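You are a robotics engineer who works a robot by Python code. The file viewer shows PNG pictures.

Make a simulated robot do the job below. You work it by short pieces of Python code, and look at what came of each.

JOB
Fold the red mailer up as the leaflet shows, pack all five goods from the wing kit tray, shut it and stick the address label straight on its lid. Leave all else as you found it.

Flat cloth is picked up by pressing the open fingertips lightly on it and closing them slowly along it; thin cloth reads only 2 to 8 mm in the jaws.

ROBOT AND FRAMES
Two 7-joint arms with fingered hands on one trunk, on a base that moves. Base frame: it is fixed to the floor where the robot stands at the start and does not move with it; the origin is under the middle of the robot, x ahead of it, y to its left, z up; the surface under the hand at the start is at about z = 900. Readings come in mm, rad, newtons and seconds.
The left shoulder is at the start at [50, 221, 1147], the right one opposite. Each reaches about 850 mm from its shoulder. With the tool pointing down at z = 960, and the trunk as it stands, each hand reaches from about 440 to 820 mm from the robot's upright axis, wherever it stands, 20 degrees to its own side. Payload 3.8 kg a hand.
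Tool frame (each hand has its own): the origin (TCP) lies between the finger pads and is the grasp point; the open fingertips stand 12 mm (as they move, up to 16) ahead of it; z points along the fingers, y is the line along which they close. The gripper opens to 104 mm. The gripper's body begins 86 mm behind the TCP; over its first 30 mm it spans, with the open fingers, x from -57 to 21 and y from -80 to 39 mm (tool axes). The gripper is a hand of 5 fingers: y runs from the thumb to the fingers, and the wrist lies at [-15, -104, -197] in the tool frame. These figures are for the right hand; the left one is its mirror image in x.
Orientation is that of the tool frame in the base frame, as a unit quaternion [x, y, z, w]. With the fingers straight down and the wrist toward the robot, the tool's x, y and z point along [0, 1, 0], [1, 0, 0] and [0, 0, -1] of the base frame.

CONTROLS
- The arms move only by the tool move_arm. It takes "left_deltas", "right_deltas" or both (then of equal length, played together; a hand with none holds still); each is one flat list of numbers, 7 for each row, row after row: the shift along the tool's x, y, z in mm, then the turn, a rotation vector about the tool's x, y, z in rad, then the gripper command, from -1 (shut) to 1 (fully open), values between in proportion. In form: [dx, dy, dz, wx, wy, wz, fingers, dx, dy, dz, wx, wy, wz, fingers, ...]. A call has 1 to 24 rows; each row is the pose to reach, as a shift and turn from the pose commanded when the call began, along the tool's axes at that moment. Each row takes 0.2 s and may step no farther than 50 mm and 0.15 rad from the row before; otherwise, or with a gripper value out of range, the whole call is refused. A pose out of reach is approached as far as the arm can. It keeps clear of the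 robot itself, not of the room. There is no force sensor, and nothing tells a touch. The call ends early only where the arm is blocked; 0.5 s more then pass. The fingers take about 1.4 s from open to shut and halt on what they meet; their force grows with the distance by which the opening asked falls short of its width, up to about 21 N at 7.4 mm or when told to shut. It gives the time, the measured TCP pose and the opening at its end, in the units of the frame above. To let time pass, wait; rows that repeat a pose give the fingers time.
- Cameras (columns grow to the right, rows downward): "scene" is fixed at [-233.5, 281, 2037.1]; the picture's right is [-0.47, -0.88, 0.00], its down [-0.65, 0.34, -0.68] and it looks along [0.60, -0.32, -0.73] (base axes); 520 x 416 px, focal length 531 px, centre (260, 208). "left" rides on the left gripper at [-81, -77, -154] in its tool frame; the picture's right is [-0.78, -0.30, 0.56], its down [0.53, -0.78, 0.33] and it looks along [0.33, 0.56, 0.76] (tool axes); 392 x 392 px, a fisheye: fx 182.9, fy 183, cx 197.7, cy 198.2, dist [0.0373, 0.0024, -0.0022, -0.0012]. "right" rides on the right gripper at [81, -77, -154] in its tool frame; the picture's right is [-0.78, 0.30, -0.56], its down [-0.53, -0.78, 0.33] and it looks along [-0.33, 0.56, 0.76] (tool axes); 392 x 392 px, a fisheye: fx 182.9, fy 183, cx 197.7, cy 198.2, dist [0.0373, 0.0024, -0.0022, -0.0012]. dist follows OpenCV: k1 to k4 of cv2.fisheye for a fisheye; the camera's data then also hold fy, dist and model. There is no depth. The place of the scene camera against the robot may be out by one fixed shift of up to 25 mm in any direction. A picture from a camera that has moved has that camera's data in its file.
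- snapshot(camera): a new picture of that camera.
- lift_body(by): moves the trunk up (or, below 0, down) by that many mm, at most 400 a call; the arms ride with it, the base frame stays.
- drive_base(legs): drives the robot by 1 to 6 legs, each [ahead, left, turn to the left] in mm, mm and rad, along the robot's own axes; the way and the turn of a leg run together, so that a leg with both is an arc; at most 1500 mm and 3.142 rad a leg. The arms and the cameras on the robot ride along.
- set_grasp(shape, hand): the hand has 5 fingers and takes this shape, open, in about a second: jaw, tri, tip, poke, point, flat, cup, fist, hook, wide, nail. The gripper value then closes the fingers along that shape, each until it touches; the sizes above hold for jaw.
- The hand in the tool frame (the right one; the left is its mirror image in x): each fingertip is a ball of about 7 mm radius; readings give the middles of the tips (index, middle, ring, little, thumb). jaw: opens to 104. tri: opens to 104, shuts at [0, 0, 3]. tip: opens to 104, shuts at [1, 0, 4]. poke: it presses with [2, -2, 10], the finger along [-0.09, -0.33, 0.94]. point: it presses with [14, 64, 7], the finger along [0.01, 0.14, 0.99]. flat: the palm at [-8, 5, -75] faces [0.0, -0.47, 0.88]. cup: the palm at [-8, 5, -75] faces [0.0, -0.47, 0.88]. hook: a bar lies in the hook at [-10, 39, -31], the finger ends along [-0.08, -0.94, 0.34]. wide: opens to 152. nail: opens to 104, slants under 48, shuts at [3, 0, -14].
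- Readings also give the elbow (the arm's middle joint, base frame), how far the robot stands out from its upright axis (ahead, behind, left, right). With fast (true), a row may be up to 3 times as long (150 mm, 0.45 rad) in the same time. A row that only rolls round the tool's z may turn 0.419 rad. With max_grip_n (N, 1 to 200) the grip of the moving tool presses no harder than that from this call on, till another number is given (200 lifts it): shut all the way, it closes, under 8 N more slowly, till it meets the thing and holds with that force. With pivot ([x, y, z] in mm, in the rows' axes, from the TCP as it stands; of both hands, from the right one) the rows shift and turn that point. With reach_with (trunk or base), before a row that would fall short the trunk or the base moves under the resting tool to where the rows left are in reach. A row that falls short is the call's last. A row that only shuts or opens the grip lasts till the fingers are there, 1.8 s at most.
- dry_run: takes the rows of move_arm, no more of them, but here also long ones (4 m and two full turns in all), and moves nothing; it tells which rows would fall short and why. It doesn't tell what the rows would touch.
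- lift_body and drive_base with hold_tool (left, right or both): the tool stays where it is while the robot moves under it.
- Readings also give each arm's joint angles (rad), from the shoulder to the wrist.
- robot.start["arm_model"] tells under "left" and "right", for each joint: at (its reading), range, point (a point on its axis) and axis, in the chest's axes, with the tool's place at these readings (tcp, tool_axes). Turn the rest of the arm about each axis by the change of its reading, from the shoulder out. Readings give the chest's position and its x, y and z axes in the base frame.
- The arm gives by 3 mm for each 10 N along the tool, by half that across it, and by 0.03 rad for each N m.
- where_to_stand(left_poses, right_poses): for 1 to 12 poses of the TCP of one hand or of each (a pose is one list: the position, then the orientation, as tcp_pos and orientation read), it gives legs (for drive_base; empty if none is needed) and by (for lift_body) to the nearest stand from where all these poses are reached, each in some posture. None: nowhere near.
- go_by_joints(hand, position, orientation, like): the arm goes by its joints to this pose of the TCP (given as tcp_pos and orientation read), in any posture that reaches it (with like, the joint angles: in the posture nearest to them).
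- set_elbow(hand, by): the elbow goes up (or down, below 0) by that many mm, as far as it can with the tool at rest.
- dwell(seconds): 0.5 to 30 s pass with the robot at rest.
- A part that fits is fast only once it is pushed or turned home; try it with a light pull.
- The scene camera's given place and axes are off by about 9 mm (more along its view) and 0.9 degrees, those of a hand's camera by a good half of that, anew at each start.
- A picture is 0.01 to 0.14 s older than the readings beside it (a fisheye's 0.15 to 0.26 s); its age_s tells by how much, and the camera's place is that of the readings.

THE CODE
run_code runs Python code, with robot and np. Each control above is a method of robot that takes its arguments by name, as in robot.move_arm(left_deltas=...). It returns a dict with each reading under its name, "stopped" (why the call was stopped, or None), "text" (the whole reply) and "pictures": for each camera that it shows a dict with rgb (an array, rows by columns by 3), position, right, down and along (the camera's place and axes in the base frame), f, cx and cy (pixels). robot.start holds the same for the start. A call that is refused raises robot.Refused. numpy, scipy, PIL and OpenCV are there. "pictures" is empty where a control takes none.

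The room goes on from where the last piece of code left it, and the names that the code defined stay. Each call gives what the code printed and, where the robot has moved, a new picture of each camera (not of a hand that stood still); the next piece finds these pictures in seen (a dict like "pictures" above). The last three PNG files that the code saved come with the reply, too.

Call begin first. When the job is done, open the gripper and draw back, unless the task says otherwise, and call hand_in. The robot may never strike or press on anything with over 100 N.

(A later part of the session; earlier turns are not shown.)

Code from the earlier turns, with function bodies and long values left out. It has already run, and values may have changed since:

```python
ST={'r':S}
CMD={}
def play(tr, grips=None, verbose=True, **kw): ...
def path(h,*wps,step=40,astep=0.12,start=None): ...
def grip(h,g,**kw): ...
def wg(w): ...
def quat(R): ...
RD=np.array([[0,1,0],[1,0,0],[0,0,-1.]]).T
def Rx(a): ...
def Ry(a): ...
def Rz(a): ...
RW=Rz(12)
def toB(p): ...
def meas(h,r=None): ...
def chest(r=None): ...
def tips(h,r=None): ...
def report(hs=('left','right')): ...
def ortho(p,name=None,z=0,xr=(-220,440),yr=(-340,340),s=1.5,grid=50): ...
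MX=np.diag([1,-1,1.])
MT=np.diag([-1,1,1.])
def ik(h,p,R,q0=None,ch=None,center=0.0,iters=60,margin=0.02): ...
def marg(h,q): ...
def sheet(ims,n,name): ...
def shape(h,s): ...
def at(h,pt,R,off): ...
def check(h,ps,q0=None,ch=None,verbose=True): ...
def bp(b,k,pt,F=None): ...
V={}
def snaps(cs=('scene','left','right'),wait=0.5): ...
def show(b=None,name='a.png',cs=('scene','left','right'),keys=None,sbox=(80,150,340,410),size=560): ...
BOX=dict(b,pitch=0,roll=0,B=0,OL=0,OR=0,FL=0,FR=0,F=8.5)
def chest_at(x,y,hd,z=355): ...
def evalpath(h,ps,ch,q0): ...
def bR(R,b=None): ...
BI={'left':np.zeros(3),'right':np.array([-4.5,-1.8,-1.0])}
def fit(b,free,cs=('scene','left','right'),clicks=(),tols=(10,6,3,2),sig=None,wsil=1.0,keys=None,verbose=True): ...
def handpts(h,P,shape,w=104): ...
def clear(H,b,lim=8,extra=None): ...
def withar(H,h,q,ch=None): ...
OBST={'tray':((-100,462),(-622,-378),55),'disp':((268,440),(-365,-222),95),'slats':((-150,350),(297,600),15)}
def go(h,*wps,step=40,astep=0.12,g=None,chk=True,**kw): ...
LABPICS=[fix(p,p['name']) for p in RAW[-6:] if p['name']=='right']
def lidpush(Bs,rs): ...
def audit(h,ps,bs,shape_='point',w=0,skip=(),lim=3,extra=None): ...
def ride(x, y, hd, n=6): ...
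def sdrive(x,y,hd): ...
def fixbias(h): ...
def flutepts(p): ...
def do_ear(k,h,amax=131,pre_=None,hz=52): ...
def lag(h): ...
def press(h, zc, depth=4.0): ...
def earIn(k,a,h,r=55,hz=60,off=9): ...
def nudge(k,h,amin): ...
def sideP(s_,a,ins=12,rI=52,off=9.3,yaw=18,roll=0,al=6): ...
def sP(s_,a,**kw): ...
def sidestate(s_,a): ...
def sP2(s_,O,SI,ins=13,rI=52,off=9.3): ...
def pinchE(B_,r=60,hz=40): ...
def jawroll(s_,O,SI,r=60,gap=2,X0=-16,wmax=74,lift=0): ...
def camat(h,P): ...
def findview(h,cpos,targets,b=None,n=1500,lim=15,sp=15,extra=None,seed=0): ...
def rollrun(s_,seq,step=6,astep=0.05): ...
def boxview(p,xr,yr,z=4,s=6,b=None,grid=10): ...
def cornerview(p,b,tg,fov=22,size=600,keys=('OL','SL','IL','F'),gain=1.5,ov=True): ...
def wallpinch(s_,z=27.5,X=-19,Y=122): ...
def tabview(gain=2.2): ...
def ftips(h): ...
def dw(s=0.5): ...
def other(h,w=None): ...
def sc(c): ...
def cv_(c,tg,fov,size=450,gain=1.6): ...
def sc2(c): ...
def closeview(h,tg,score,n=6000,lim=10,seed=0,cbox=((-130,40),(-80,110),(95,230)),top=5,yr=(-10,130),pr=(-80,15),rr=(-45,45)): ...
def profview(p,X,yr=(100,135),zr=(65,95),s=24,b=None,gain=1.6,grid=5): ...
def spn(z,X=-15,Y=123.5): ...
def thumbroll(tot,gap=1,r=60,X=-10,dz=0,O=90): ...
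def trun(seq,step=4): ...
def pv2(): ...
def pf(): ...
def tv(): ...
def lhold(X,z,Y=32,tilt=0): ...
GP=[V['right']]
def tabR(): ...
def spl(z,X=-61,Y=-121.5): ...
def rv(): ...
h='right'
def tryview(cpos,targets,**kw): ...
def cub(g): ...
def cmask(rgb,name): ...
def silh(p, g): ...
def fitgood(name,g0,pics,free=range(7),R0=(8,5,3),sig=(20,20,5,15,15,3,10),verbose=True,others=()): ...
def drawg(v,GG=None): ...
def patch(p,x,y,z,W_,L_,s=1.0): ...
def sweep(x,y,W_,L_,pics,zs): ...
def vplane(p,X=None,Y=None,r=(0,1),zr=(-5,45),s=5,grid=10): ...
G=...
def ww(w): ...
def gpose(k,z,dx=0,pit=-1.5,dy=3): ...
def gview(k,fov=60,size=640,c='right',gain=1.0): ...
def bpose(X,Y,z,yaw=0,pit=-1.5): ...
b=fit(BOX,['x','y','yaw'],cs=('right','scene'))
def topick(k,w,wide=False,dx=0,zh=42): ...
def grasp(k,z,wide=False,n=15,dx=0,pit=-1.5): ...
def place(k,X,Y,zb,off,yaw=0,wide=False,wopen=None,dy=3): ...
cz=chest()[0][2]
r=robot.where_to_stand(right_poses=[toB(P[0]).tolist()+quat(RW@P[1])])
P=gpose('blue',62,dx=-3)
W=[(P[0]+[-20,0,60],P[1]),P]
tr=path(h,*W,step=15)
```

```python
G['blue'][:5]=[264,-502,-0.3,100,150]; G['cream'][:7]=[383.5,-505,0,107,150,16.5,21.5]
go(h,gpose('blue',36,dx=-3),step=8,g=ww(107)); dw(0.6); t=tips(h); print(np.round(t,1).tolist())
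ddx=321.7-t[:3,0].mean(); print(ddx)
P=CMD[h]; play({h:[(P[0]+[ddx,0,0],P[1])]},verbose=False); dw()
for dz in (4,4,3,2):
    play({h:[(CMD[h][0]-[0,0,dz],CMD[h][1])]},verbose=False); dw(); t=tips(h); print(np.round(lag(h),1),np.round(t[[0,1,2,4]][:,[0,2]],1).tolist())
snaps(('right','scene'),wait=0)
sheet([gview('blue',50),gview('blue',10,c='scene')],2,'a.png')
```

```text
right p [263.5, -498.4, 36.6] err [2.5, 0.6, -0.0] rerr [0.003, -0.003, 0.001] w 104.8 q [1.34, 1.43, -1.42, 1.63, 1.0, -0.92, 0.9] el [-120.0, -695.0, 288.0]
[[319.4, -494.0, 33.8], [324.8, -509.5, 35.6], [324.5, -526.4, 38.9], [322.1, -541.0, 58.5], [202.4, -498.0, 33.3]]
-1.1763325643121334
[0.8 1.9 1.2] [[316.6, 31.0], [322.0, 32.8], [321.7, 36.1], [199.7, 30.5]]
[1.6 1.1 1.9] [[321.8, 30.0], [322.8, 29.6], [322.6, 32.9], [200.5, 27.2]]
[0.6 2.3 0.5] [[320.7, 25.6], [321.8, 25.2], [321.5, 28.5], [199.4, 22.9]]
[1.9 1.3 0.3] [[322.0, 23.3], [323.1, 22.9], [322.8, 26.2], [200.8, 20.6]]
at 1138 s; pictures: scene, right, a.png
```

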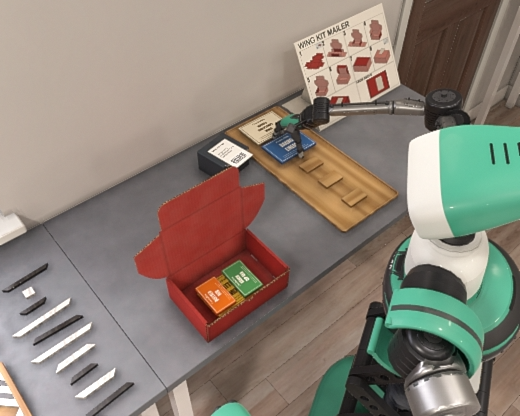

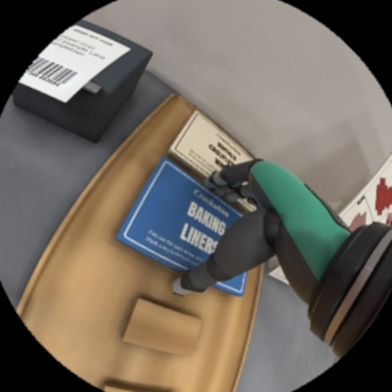

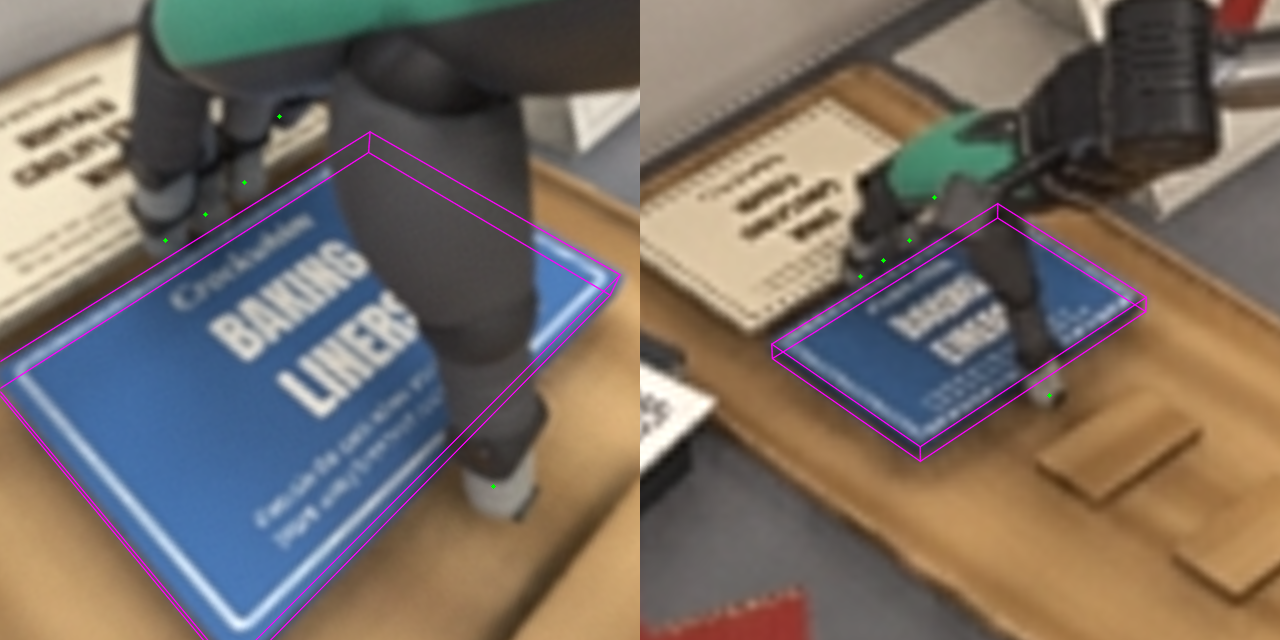

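```python
play({h:[(CMD[h][0]+[-0.5,0,-0.5],CMD[h][1])]},verbose=False)
grip(h,ww(101),verbose=False,max_grip_n=15); dw()
grip(h,ww(82),verbose=False); dw(0.8); zt=meas(h)[0][2]; p0=meas(h)[0].copy(); print('w',ST['r']['right_width'],'tcp z %.1f'%zt,np.round(tips(h),1).tolist())
go(h,CMD[h][0]+[-2,0,14],step=4); go(h,CMD[h][0]+[-10,0,40],step=15)
snaps(('right','scene'),wait=1.0); print(ST['r']['right_width'])
d=meas(h)[0]-p0; g=G['blue']; g[0]=p0[0]+d[0]; g[5]+=d[2]; g[6]+=d[2]; offb=zt-16
sheet([gview('blue',60),gview('blue',10,c='scene')],2,'a.png')
```

```text
w 95.8 tcp z 24.6 [[316.2, -493.1, 22.4], [315.9, -510.2, 22.7], [314.9, -526.8, 27.0], [308.3, -542.5, 40.6], [206.3, -498.1, 20.2]]
right p [257.8, -497.0, 38.5] err [0.4, 2.1, 1.4] rerr [0.004, -0.004, 0.001] w 97.1 q [1.33, 1.44, -1.42, 1.65, 0.99, -0.93, 0.92] el [-119.0, -697.0, 285.0]
right p [248.2, -498.8, 76.9] err [0.9, 0.3, -0.2] rerr [0.003, -0.003, 0.001] w 97.2 q [1.37, 1.49, -1.36, 1.72, 1.03, -1.02, 0.88] el [-130.0, -710.0, 297.0]
96.9
at 1145 s; pictures: scene, right, a.png
```

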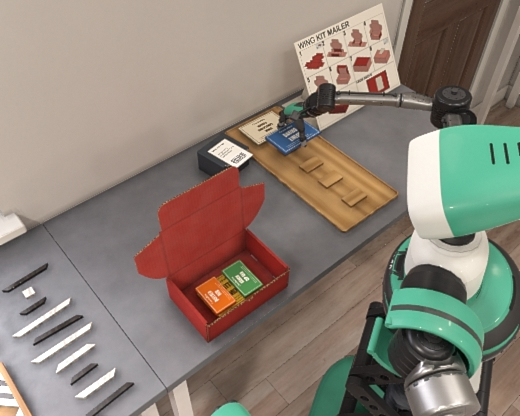

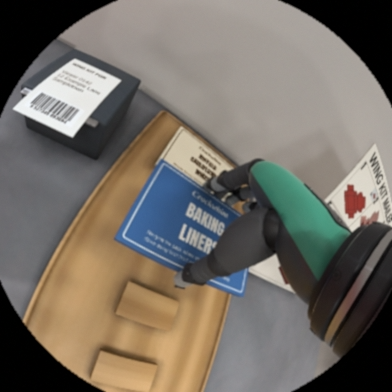

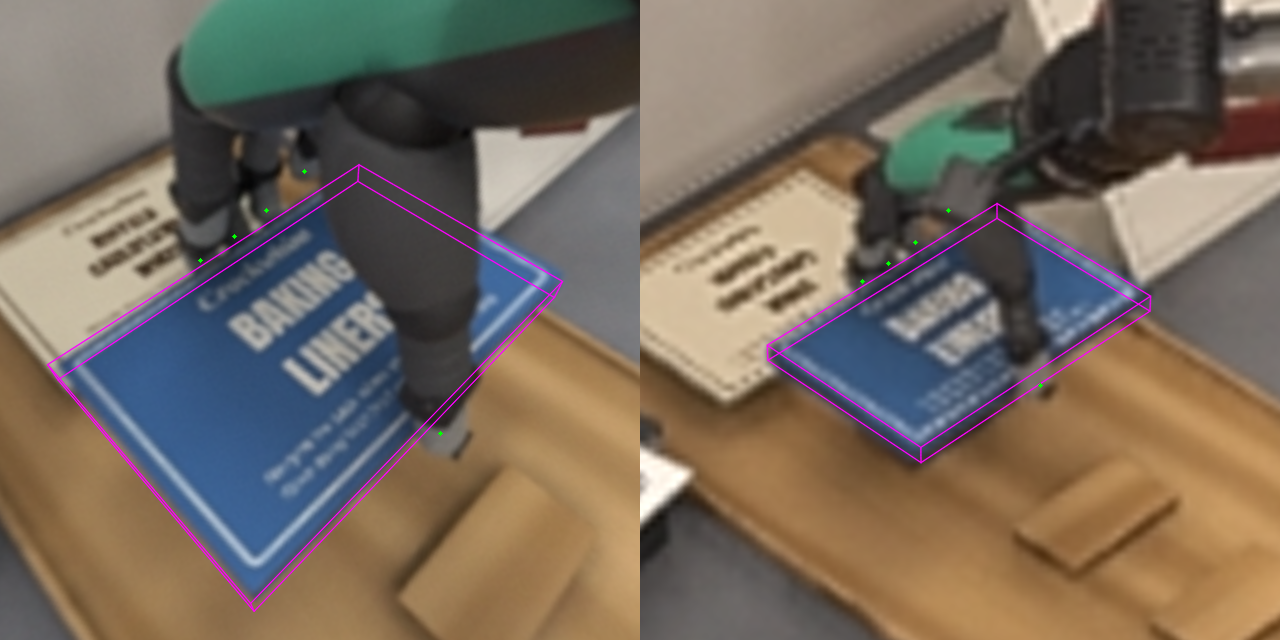

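```python
def tobox():
    W=[(CMD[h][0]+[-60,10,70],CMD[h][1]),(np.array([-10,-400,165.]),Rz(0)@Ry(-1.5)@RD),(np.array([-55,-230,165.]),Rz(0)@Ry(-1.5)@RD),bpose(-5,-60,140)]
    tr=path(h,*W,step=15); audit(h,tr,[BOX]*len(tr),'jaw',110,lim=6,extra=other(h)); ok,_=check(h,tr)
    go(h,*W,step=28)
BI['right']=np.zeros(3); tobox()
G['blue'][3]=100
place('blue',2.5,0,30,offb,yaw=0,wide=True,wopen=111,dy=4)
```

```text
audit right {}
  IK fail right row 18 of 45 e 7 0.02 [1.55, 1.7, -1.24, 2.51, 1.13, -1.52, 1.29]
  check right False margin,joint,row (0.0, 4, 17) q end [1.55, 1.7, -1.24, 2.51, 1.13, -1.52, 1.29]
Traceback (most recent call last):
  File "code189", line 5, in tobox
    go(h,*W,step=28)
    ~~^^^^^^^^^^^^^^
  File "code52", line 22, in go
    if chk: (pre(tr) if len(tr[h])>1 else guard(h,tr[h]))
             ~~~^^^^
  File "code52", line 19, in pre
    _pre(tr)
    ~~~~^^^^
  File "code23", line 19, in pre
    if 'every row is in reach' not in t: raise Unreach(t[:600])
                                         ^^^^^^^^^^^^^^^^^^^^^^
Unreach: right hand would fall short: row 11, 12, 13, 14, 15, 16, 17, 18 (row 11: joint 4 at its end (1 is at the shoulder); short by 29.0 mm and 0.0 rad; another posture of the arm reaches the last pose; with reach_with the robot looks for a place from which the rows are in reach)
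right fingertips at the last pose, as now bent (base frame): [[530.0, -54.0, 1037.0], [534.0, -70.0, 1037.0], [537.0, -87.0, 1041.0], [533.0, -103.0, 1056.0], [424.0, -82.0, 1035.0]]
at 1145 s; pictures: scene
```

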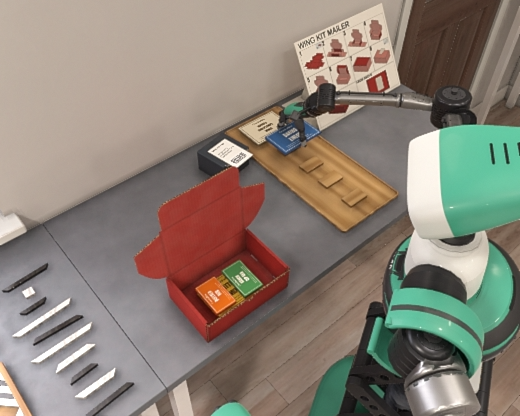

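```python
def tobox():
    go(h,CMD[h][0]+[-40,0,20],CMD[h][0]+[-70,0,80],step=25)
    sdrive(-520,-170,5)
    W=[(np.array([-20,-420,165.]),Ry(-1.5)@RD),(np.array([-55,-230,165.]),Ry(-1.5)@RD),bpose(-5,-60,140)]
    tr=path(h,*W,step=15); audit(h,tr,[BOX]*len(tr),'jaw',110,lim=6,extra=other(h)); ok,_=check(h,tr)
    go(h,*W,step=28)
tobox()
place('blue',2.5,0,30,offb,yaw=0,wide=True,wopen=111,dy=4)
```

```text
right p [178.4, -498.0, 158.5] err [1.1, 1.0, 1.4] rerr [0.003, -0.003, 0.001] w 96.9 q [1.44, 1.67, -1.23, 2.02, 1.13, -1.23, 0.9] el [-172.0, -738.0, 313.0]
base [-519.1 -168.4    4.4]
  audit right {}
  check right True margin,joint,row (0.28, 6, 35) q end [1.56, 0.28, -1.4, 1.82, 0.84, -1.73, 1.51]
right p [-54.1, -74.1, 140.5] err [-4.2, 0.9, 0.5] rerr [0.006, -0.0, 0.003] w 97.4 q [1.55, 0.29, -1.39, 1.84, 0.83, -1.74, 1.51] el [-178.0, -413.0, 281.0]
  audit right {'index-B': 10.6, 'middle-B': 10.4, 'ring-B': 10.0}
  check right True margin,joint,row (0.28, 6, 0) q end [1.44, 0.08, -1.55, 1.57, 0.68, -1.57, 1.58]
right p [-42.0, -15.4, 129.7] err [-0.5, -4.3, -0.3] rerr [0.004, -0.001, 0.003] w 98.2 q [1.57, 0.08, -1.42, 1.61, 0.81, -1.7, 1.51] el [-177.0, -354.0, 283.0]
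  bias right [-0.54 -4.13 -0.4 ]
right p [-40.5, -9.7, 49.1] err [0.5, -2.8, 0.1] rerr [0.004, -0.001, 0.003] w 95.3 q [1.45, 0.07, -1.54, 1.56, 0.69, -1.58, 1.57] el [-183.0, -351.0, 245.0]
  bias right [ 0.01 -3.14  0.02]
4 0.9
1.5 1.4
0 2.4
right p [-43.8, -8.7, 69.2] err [-2.3, -0.8, 0.6] rerr [0.005, 0.001, 0.004] w 113.7 q [1.49, 0.08, -1.52, 1.59, 0.73, -1.61, 1.57] el [-179.0, -350.0, 257.0]
right p [-52.0, -10.9, 158.7] err [-0.4, -3.0, 0.1] rerr [0.005, 0.001, 0.003] w 113.7 q [1.6, 0.06, -1.39, 1.61, 0.84, -1.74, 1.5] el [-176.0, -349.0, 294.0]
at 1168 s; pictures: scene, right, left, a.png
```

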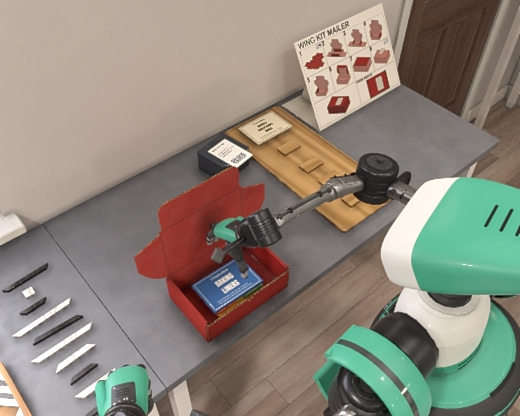

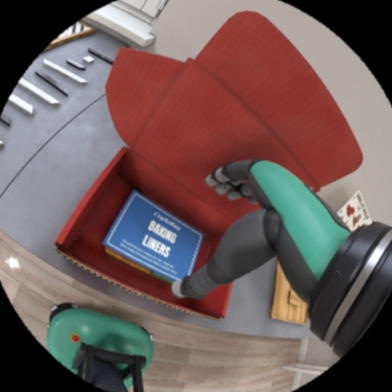

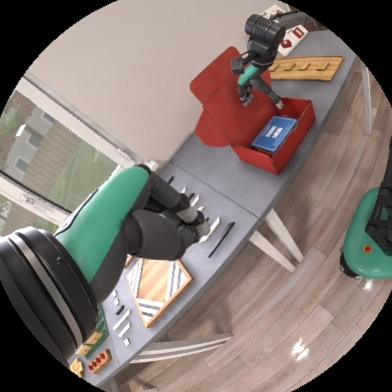

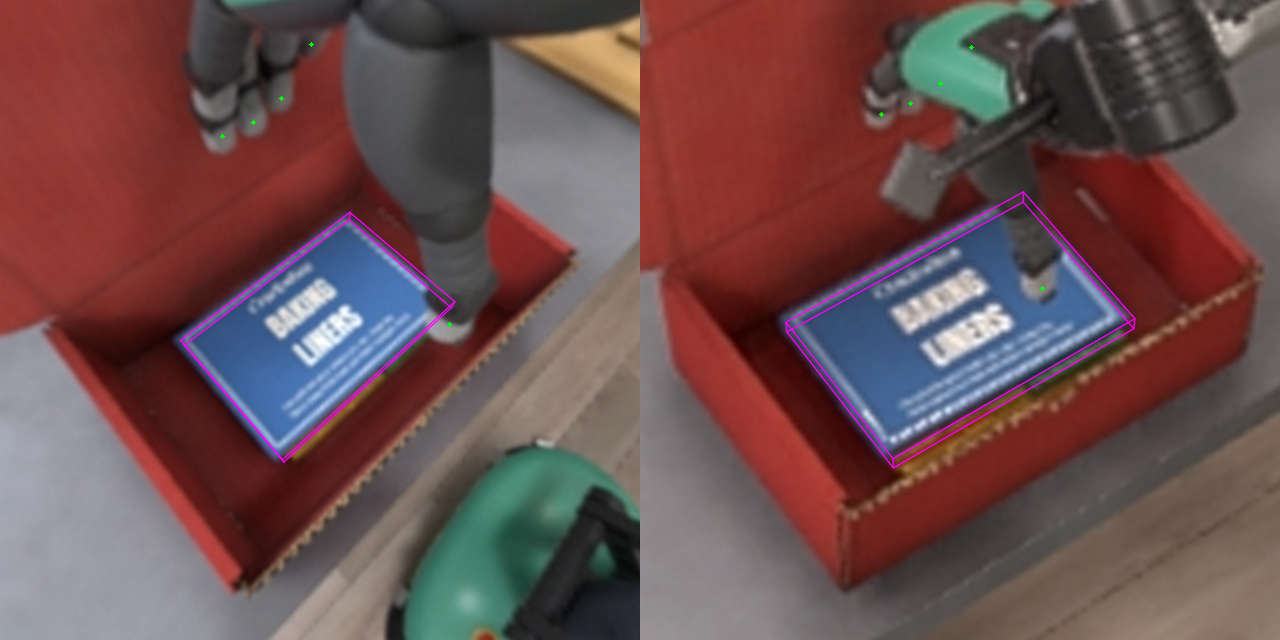

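```python
BI['right']=np.zeros(3)
W=[(np.array([-70,-260,175.]),RD),(np.array([-20,-540,190.]),Rz(-10)@RD)]
tr=path(h,*W,step=15); audit(h,tr,[BOX]*len(tr),'jaw',114,lim=6,extra=other(h)); go(h,*W,step=35)
sdrive(-432,-297,28)
P=gpose('cream',62,dx=-12); W=[(P[0]+[-40,0,60],P[1]),P]
tr=path(h,*W,step=15); audit(h,tr,[BOX]*len(tr),'jaw',115,lim=6,extra=other(h)); go(h,*W,step=30,g=ww(115)); fixbias(h)
snaps(('right','scene'),wait=0.6); GP.append(V['right']); LABPICS.append(GP[-2]); LABPICS.append(GP[-1])
sheet([ortho(V['right'],None,z=z,xr=(320,480),yr=(-540,-360),s=4.0,grid=10) for z in (21,)]+[ortho(V['scene'],None,z=21,xr=(320,480),yr=(-540,-360),s=4.0,grid=10)],2,'a.png')
sheet([gview('cream',70),gview('cream',10,c='scene')],2,'b.png')
print(sweep(383,-505,90,130,[GP[0],GP[-2],GP[-1],V['scene']],np.arange(12,30,0.5)))
```

```text
audit right {}
right p [-19.2, -543.4, 189.7] err [0.8, -3.4, -0.3] rerr [-0.001, 0.004, 0.0] w 113.7 q [1.37, 1.57, -1.05, 2.0, 1.26, -1.29, 0.7] el [-416.0, -672.0, 310.0]
base [-429.9 -292.7   27.7]
  audit right {}
right p [372.5, -501.3, 61.2] err [1.0, 0.7, -0.8] rerr [0.001, 0.006, 0.004] w 116.6 q [1.26, 1.08, -1.09, 1.04, 1.06, -0.98, 0.48] el [-50.0, -619.0, 256.0]
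  bias right [ 0.64  0.16 -0.56]
(np.float64(19.0), np.float64(0.6), 3)
at 1179 s; pictures: scene, right, left, a.png, b.png
```

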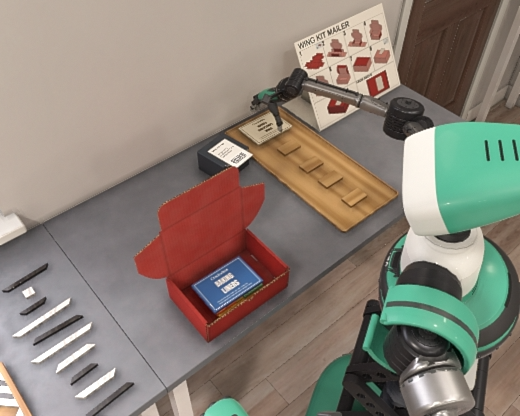

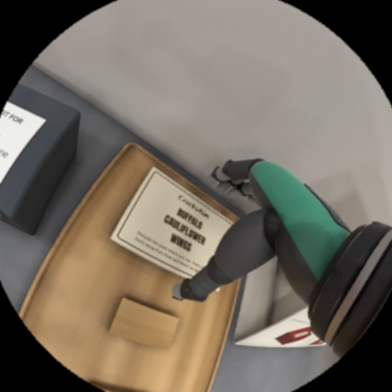

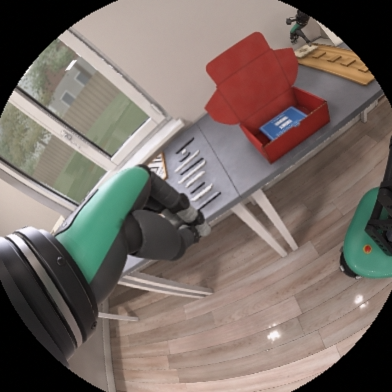

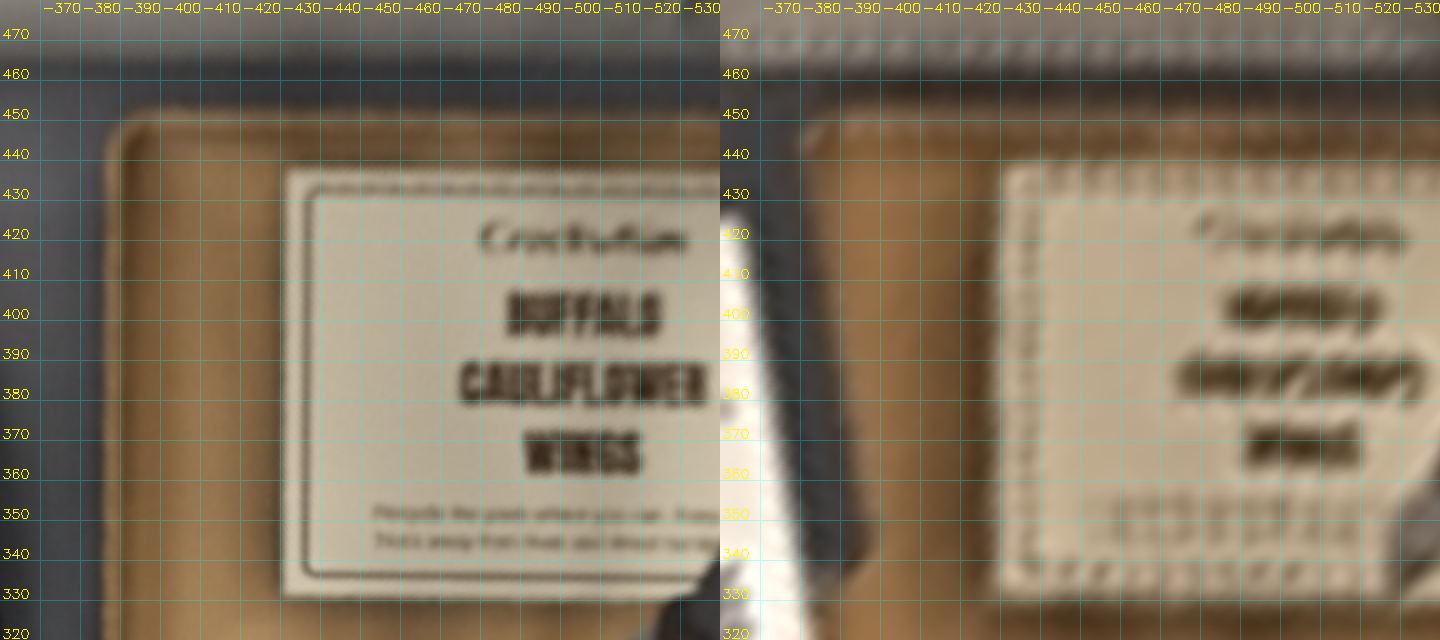

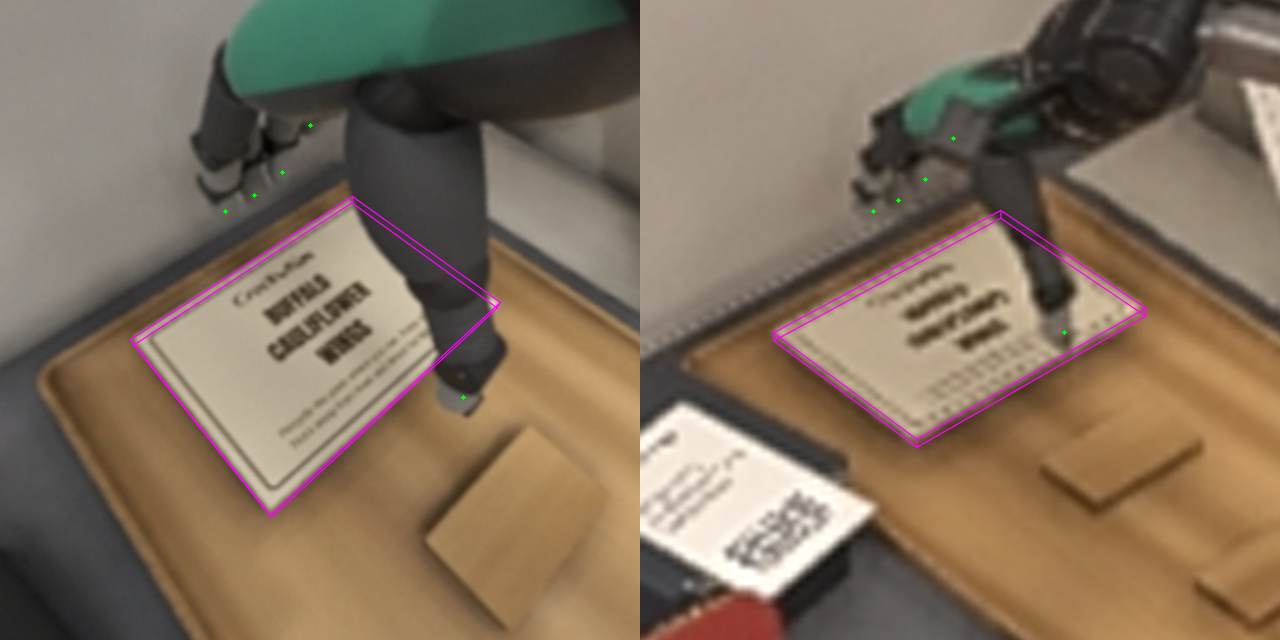

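```python
G['cream']=[385,-506,-0.3,107.5,150,16,20]
go(h,gpose('cream',36,dx=-3,pit=-0.8),step=8,g=ww(114)); dw(0.6)
def tipsavg(n=3):
    T=[]
    for i in range(n): T.append(tips(h)); dw()
    return np.mean(T,0)
t=tipsavg(2); print(np.round(t,1).tolist())
ddx=447.6-t[:2,0].mean(); print(ddx)
play({h:[(CMD[h][0]+[ddx,0,0],CMD[h][1])]},verbose=False); dw()
for zt_ in (29,25,22,19.5):
    t=tips(h); dz=t[[0,1,4],2].mean()-zt_; ddx=np.clip(447.6-t[:2,0].mean(),-1,1)*0.6
    play({h:[(CMD[h][0]+[ddx,0,-dz],CMD[h][1])]},verbose=False); dw(); t=tips(h); print(np.round(lag(h),1),np.round(t[[0,1,2,4]][:,[0,2]],1).tolist())
    if lag(h)[2]>3: break
snaps(('right','scene'),wait=0)
sheet([gview('cream',60),gview('cream',10,c='scene')],2,'a.png')
```

```text
right p [379.9, -502.6, 37.3] err [-1.5, 0.5, 0.7] rerr [0.002, 0.002, 0.001] w 113.3 q [1.26, 1.02, -1.13, 0.93, 1.08, -0.92, 0.46] el [-47.0, -605.0, 250.0]
[[444.3, -496.4, 37.3], [444.2, -513.6, 37.2], [444.4, -530.9, 41.0], [441.2, -546.3, 61.0], [314.8, -502.2, 37.5]]
3.34699369014578
[-0.5  0.9 -0.8] [[449.1, 27.5], [448.9, 27.4], [449.2, 31.2], [319.5, 27.8]]
[-1.2  0.6 -2.4] [[447.7, 23.2], [447.6, 23.1], [447.8, 26.9], [318.2, 23.5]]
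[-0.4  0.6 -0. ] [[448.4, 24.3], [448.2, 24.2], [448.5, 28.0], [318.8, 24.6]]
[-0.5  2.1 -1.2] [[448.0, 18.3], [447.8, 18.2], [448.1, 22.0], [318.4, 18.4]]
at 1191 s; pictures: scene, right, a.png
```

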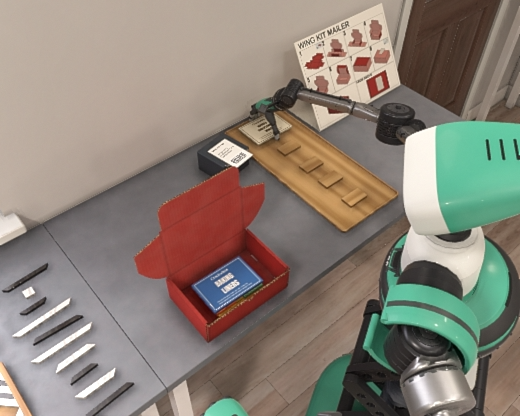

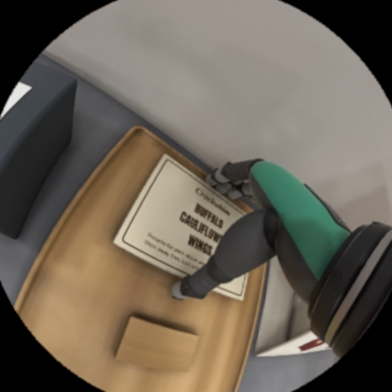

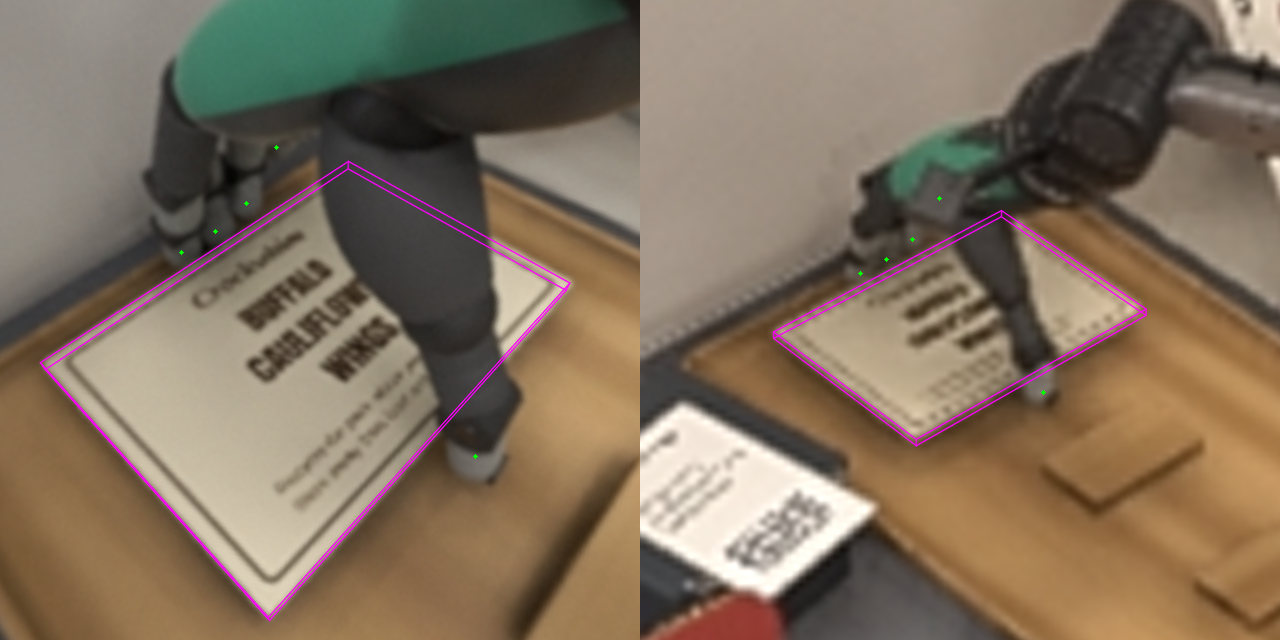

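```python
grip(h,ww(109),verbose=False,max_grip_n=10); dw()
grip(h,ww(90),verbose=False); dw(0.8); p0=meas(h)[0].copy(); print('w',ST['r']['right_width'],np.round(p0,1),np.round(tips(h),1).tolist())
go(h,CMD[h][0]+[-2,0,12],step=3); go(h,CMD[h][0]+[-12,0,25],step=10)
snaps(('right','scene'),wait=1.0); print(ST['r']['right_width'])
d=meas(h)[0]-p0; g=G['cream']; g[0]=p0[0]+d[0]; g[5]+=d[2]; g[6]+=d[2]; offc=p0[2]-16
sheet([gview('cream',60),gview('cream',10,c='scene')],2,'a.png')
```

```text
w 96.3 [ 382.9 -501.6   19.7] [[439.7, -495.6, 17.9], [438.3, -513.3, 16.5], [439.2, -529.3, 20.9], [430.5, -545.1, 35.3], [322.7, -500.8, 18.0]]
right p [381.0, -502.6, 30.8] err [-1.0, 0.5, -0.5] rerr [0.0, 0.001, -0.001] w 96.3 q [1.24, 1.01, -1.12, 0.92, 1.07, -0.92, 0.46] el [-44.0, -601.0, 247.0]
right p [368.1, -502.3, 54.5] err [-1.9, 0.9, -1.8] rerr [0.0, 0.001, -0.001] w 96.4 q [1.25, 1.08, -1.11, 1.05, 1.06, -0.97, 0.5] el [-50.0, -619.0, 256.0]
96.4
at 1198 s; pictures: scene, right, a.png
```

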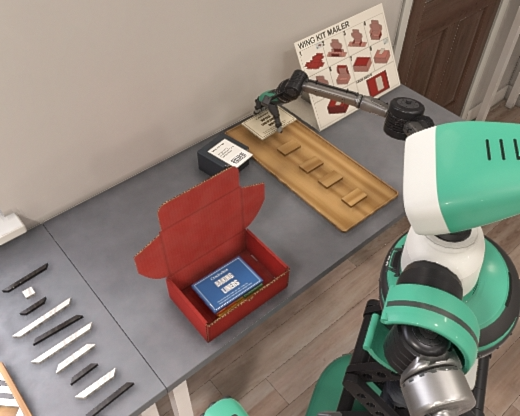

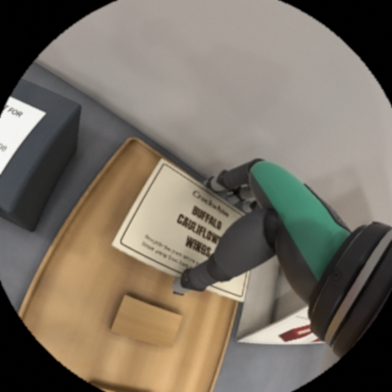

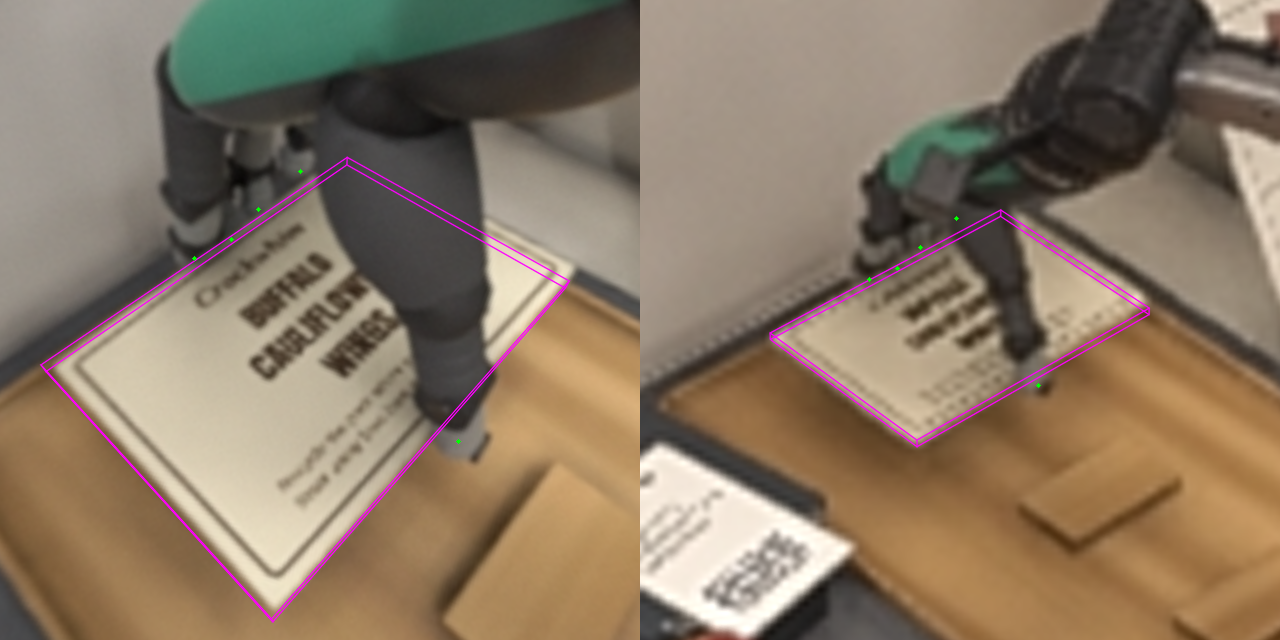

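```python
BI['right']=np.zeros(3)
go(h,CMD[h][0]+[-110,0,25],step=15); print(ST['r']['right_width'])
tobox(); assert ST['r']['right_width']>94
G['cream'][3]=99
place('cream',1,0,39.5,offc,yaw=0,wide=True,wopen=118,dy=4)
G['cream'][3]=107.5
```

```text
right p [260.0, -501.1, 80.9] err [0.0, 2.1, -0.4] rerr [0.0, 0.001, -0.002] w 97.0 q [1.12, 1.47, -1.09, 1.69, 1.04, -1.05, 0.84] el [-116.0, -703.0, 290.0]
97.0
right p [192.0, -501.7, 161.6] err [2.0, 1.4, 0.3] rerr [0.0, 0.001, 0.001] w 102.2 q [1.19, 1.68, -0.98, 1.98, 1.18, -1.22, 0.88] el [-163.0, -732.0, 320.0]
base [-527.2 -164.1    5. ]
  audit right {}
  check right True margin,joint,row (0.2, 6, 35) q end [1.43, 0.25, -1.27, 1.8, 0.71, -1.8, 1.41]
right p [-50.2, -75.8, 143.1] err [-0.3, -0.9, 3.1] rerr [0.007, -0.004, 0.004] w 101.8 q [1.43, 0.26, -1.26, 1.82, 0.72, -1.81, 1.4] el [-182.0, -410.0, 245.0]
  audit right {'ring-lid': 11.9, 'index-B': 9.0, 'middle-B': 8.9, 'middle-lid': 11.7, 'ring-B': 8.4, 'thumb-F': 9.3}
  check right True margin,joint,row (0.2, 6, 0) q end [1.33, 0.07, -1.43, 1.55, 0.57, -1.64, 1.48]
right p [-44.9, -10.2, 133.1] err [-1.8, 0.9, 3.1] rerr [0.001, -0.001, -0.0] w 101.7 q [1.5, 0.06, -1.35, 1.58, 0.72, -1.74, 1.45] el [-185.0, -348.0, 263.0]
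  bias right [-1.93  0.37  3.  ]
right p [-43.2, -10.9, 50.7] err [-2.1, 0.5, 0.5] rerr [0.006, -0.003, 0.003] w 102.2 q [1.38, 0.08, -1.46, 1.56, 0.62, -1.62, 1.51] el [-192.0, -353.0, 226.0]
  bias right [-2.05  0.37  1.53]
4 1.3
1.5 1.4
0 2.3
right p [-42.1, -11.1, 74.3] err [-1.1, 0.3, 2.6] rerr [0.003, -0.003, 0.004] w 117.3 q [1.43, 0.08, -1.44, 1.57, 0.66, -1.65, 1.5] el [-188.0, -354.0, 239.0]
right p [-50.9, -12.4, 162.4] err [0.1, -1.0, 0.7] rerr [0.005, -0.003, 0.004] w 117.3 q [1.57, 0.06, -1.34, 1.6, 0.8, -1.77, 1.46] el [-182.0, -351.0, 283.0]
at 1223 s; pictures: scene, right, left, a.png
```

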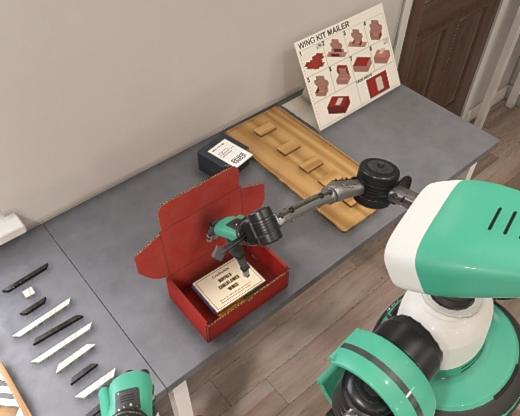

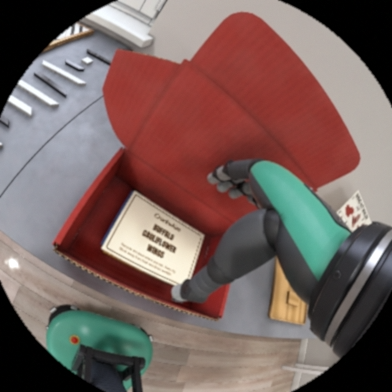

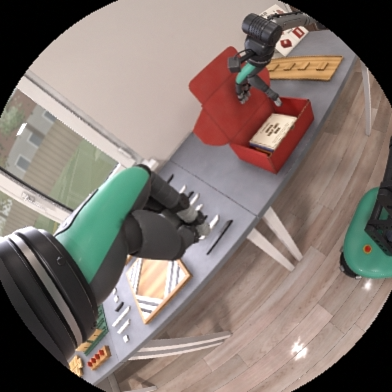

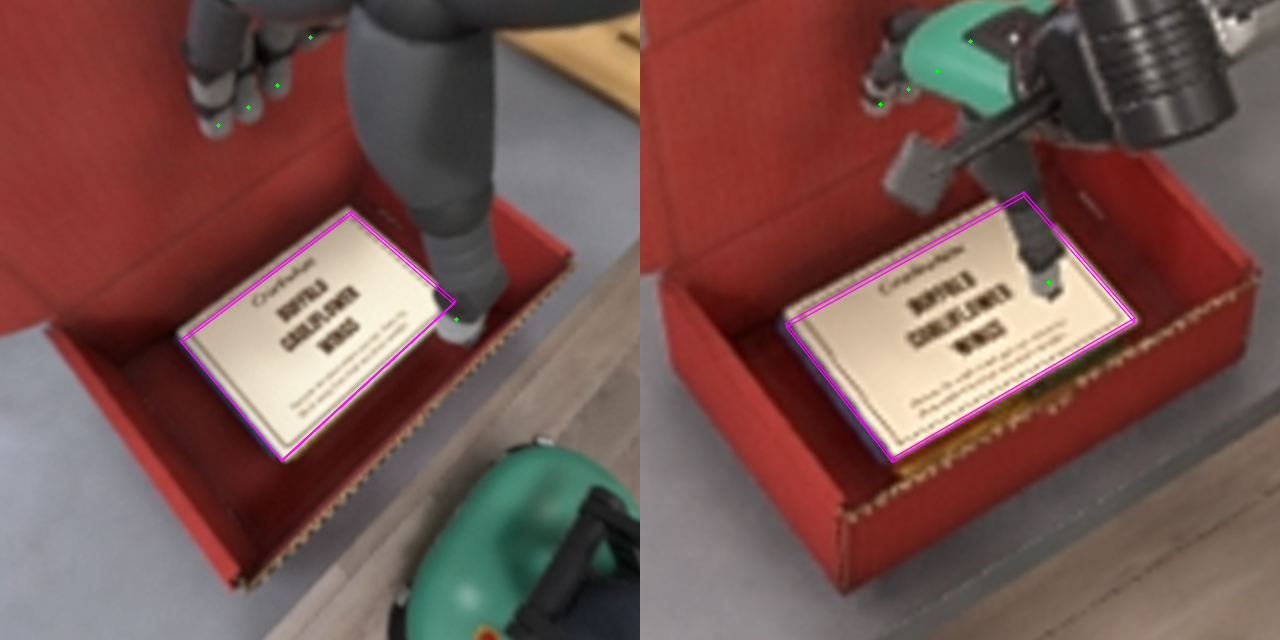

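```python
BI['right']=np.zeros(3); BI['left']=np.zeros(3)
W=[(np.array([-85,-150,200.]),Ry(-10)@RD),(np.array([-85,-450,230.]),Rz(15)@Ry(-20)@RD)]
tr=path(h,*W,step=15); audit(h,tr,[BOX]*len(tr),'jaw',118,lim=6,extra=other(h)); go(h,*W,step=35)
shape(h,'jaw'); dw(1.0); grip(h,wg(40),max_grip_n=200)
sdrive(-540,-15,0); report(['left','right'])
snaps(wait=0.6)
b=fit(BOX,['x','y','yaw','F','B','lid','T','WL','WR']); show(b,'a.png',sbox=(80,120,376,416))
```

```text
audit right {}
STOP None | ['right hand out of reach, approached as far as the arm can: row 11 (row 11: joint 4 at its end (1 is at the shoulder); short by 33.0 mm and 0.035 rad)']
right p [-84.2, -319.1, 217.7] err [0.8, 130.9, -12.3] rerr [-0.011, 0.082, -0.117] w 117.3 q [1.58, 1.36, -1.2, 2.51, 0.99, -1.34, 1.14] el [-359.0, -656.0, 314.0]
Traceback (most recent call last):
  File "code195", line 4, in <module>
    tr=path(h,*W,step=15); audit(h,tr,[BOX]*len(tr),'jaw',118,lim=6,extra=other(h)); go(h,*W,step=35)
                                                                                     ~~^^^^^^^^^^^^^^
  File "code52", line 24, in go
    if not ok: raise Unreach('stopped')
               ^^^^^^^^^^^^^^^^^^^^^^^^
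Unreach: stopped
at 1226 s; pictures: scene, right
```

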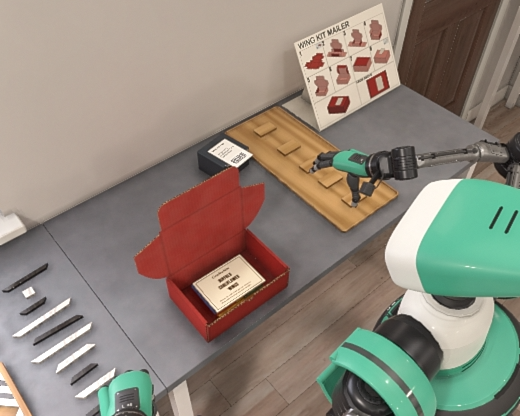

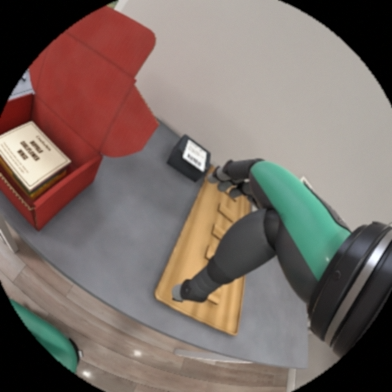

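```python
go(h,CMD[h][0]+[20,0,0],step=20)
shape(h,'jaw'); dw(1.0); grip(h,wg(40),max_grip_n=200)
sdrive(-560,-15,0); report(['left','right'])
snaps(wait=0.6)
b=fit(BOX,['x','y','yaw','F','B','lid','T','WL','WR']); show(b,'a.png',sbox=(80,120,376,416))
```

```text
right p [-65.6, -318.8, 217.3] err [-1.4, 0.3, -0.4] rerr [-0.0, -0.003, -0.0] w 117.3 q [1.57, 1.31, -1.21, 2.44, 0.98, -1.32, 1.11] el [-352.0, -650.0, 309.0]
right p [-65.5, -318.8, 217.1] err [-1.3, 0.4, -0.6] rerr [-0.0, -0.003, -0.0] w 39.3 q [1.57, 1.31, -1.21, 2.44, 0.97, -1.32, 1.11] el [-352.0, -650.0, 309.0]
base [-560.7  -18.4   -0.4]
left p [-278.4, 459.7, 300.3] err [0.0, 0.0, 0.0] rerr [0.0, 0.0, 0.0] w 0.1 q [1.8, 2.14, -1.13, 1.92, 2.21, -1.46, -0.59] el [-653.0, 467.0, 296.0]
right p [-112.2, -215.8, 216.5] err [0.0, 0.0, 0.0] rerr [0.0, 0.0, 0.0] w 40.2 q [1.57, 1.31, -1.21, 2.44, 0.97, -1.32, 1.11] el [-424.0, -517.0, 308.0]
{'x': -43.2, 'y': -15.3, 'yaw': -0.2, 'F': 89.6, 'B': 86.5, 'lid': 0.5, 'T': 1.4, 'WL': -2.3, 'WR': 3.6} {'scene': (384, 1537), 'left': (283, 352), 'right': (467, 553)}
at 1234 s; pictures: scene, right, left, a.png
```

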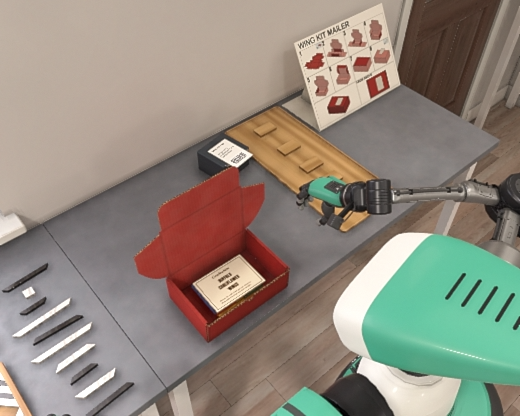

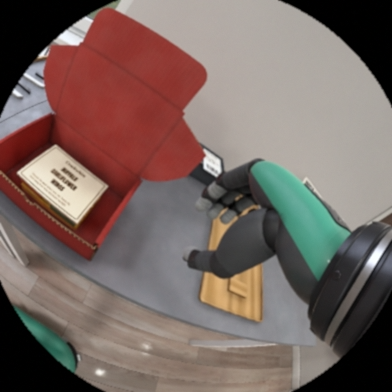

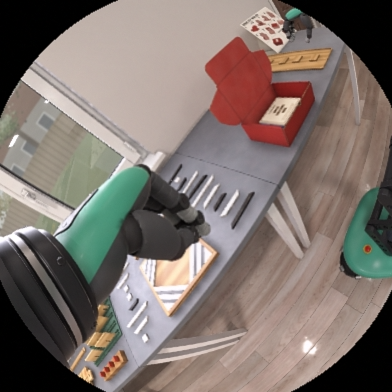

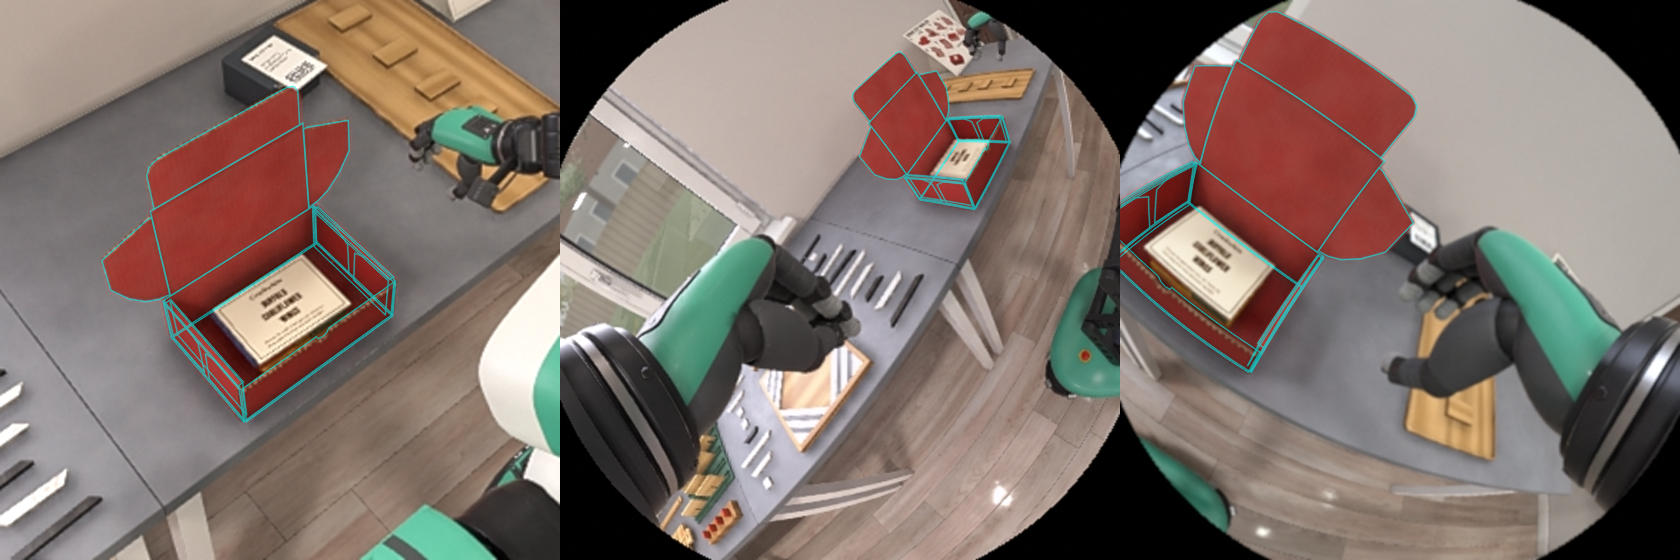

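```python
BOX.update(x=-43.8,y=-15.2,yaw=-0.5,F=86,B=85.7,lid=1.8,T=0.5,WL=0,WR=1)
def mir(h,R): return MX@R@MT if h=='left' else R
def tuckP(h,r,Y,lat=20,b=None,extra=0):
    b=b or BOX; tot=b['B']+b['lid']+b['T']+extra; R=bR(mir(h,Ry(-(tot-90))@Rx(lat)@RD))
    return at(h,bp(b,'T',(323.5+r,Y))-BI[h],R,(-3,0,3.5))
def wingP(s_,a,lid=None,s=98,r=58,off=9,yaw=None,pit=-45,rol=0):
    h='left' if s_=='L' else 'right'; sy=1 if s_=='L' else -1
    bb=dict(BOX,**{'W'+s_:a}); 
    if lid is not None: bb['lid']=lid
    yw=np.interp(a,[0,30,60,95],[84,74,62,55]) if yaw is None else yaw
    return at(h,bp(bb,'W'+s_,(162+s,sy*(114.5+r),-off))-BI[h],bR(mir(h,Rz(yw)@Ry(pit)@Rx(rol)@RD)),'point'),bb
qR=[1.6,0.5,-1.3,1.4,0.9,-1.6,1.2]; qL=[1.4,1.0,-1.2,1.6,1.7,-1.0,-0.4]
wp=[wingP('L',a)[0] for a in (-12,0,20,40,60,80,95)]
tf=[tuckP('left',58,0,lat=20,b=dict(BOX,T=T)) for T in (0,20,40,60,80,95)]
for bx_ in (-560,-520,-480):
    for z in (305,360,420):
        ch=chest_at(bx_,-15,0,z)
        print(bx_,z,[round(float(evalpath('right',[tuckP('right',12,Y,lat),(tuckP('right',12,Y,lat)[0]+[0,0,80],tuckP('right',12,Y,lat)[1])],ch,qR)),2) for Y,lat in ((45,15),(45,35),(0,35))],
              round(float(evalpath('left',wp,ch,qL)),2),round(float(evalpath('left',tf,ch,qR)),2))
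print(chest()[0])
```

```text
-560 305 [0.53, 0.71, 0.73] -0.36 0.4
-560 360 [0.56, 0.73, 0.81] -0.6 0.47
-560 420 [0.56, 0.72, 0.83] -0.92 0.58
-520 305 [0.56, 0.72, 0.71] 0.29 0.26
-520 360 [0.61, 0.78, 0.78] -0.24 0.33
-520 420 [0.67, 0.82, 0.87] -0.56 0.45
-480 305 [0.54, 0.69, 0.69] 0.38 0.12
-480 360 [0.58, 0.75, 0.73] 0.34 0.2
-480 420 [0.63, 0.82, 0.78] -0.15 0.32
[-563.81  -19.39  310.  ]
at 1234 s; pictures: none, as the robot has not moved
```

```python
ch=chest_at(-500,-15,0,308)
PH=tuckP('right',12,40,30); q,e,er=ik('right',*PH,qR,ch,center=0.3); HR_=withar(handpts('right',PH,'jaw',3),'right',q,ch); print(np.round(q,2),clear(HR_,BOX,8))
qq=qL
for a in (-12,0,20,40,60,80,95):
    P,bb=wingP('L',a); qq,e,er=ik('left',*P,qq,ch,center=0.3); print(a,np.round(P[0]),round(marg('left',qq),2),clear(withar(handpts('left',P,'point',0),'left',qq,ch),bb,12,HR_))
```

```text
[ 1.68  0.5  -1.25  1.62  1.22 -1.22  1.32] {'index-T': -0.3, 'middle-lid': 2.6, 'middle-T': -0.3, 'ring-lid': 1.0, 'ring-T': 0.7, 'little-lid': 4.1, 'little-T': 2.6, 'thumb-T': 0.7, 'palm-T': -8.8}
-12 [ 80. 199. 135.] 0.33 {'index-WL': -2.9}
0 [ 68. 202. 136.] 0.34 {'index-WL': -0.7}
20 [ 42. 203. 137.] 0.49 {'index-WL': 0.0}
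40 [ 17. 196. 137.] 0.63 {'index-WL': 0.0}
60 [ -5. 182. 138.] 0.73 {'index-WL': 0.0}
80 [-18. 163. 139.] 0.58 {'index-WL': 0.1}
95 [-23. 147. 139.] 0.49 {'index-WL': 0.1}
at 1234 s; pictures: none, as the robot has not moved
```

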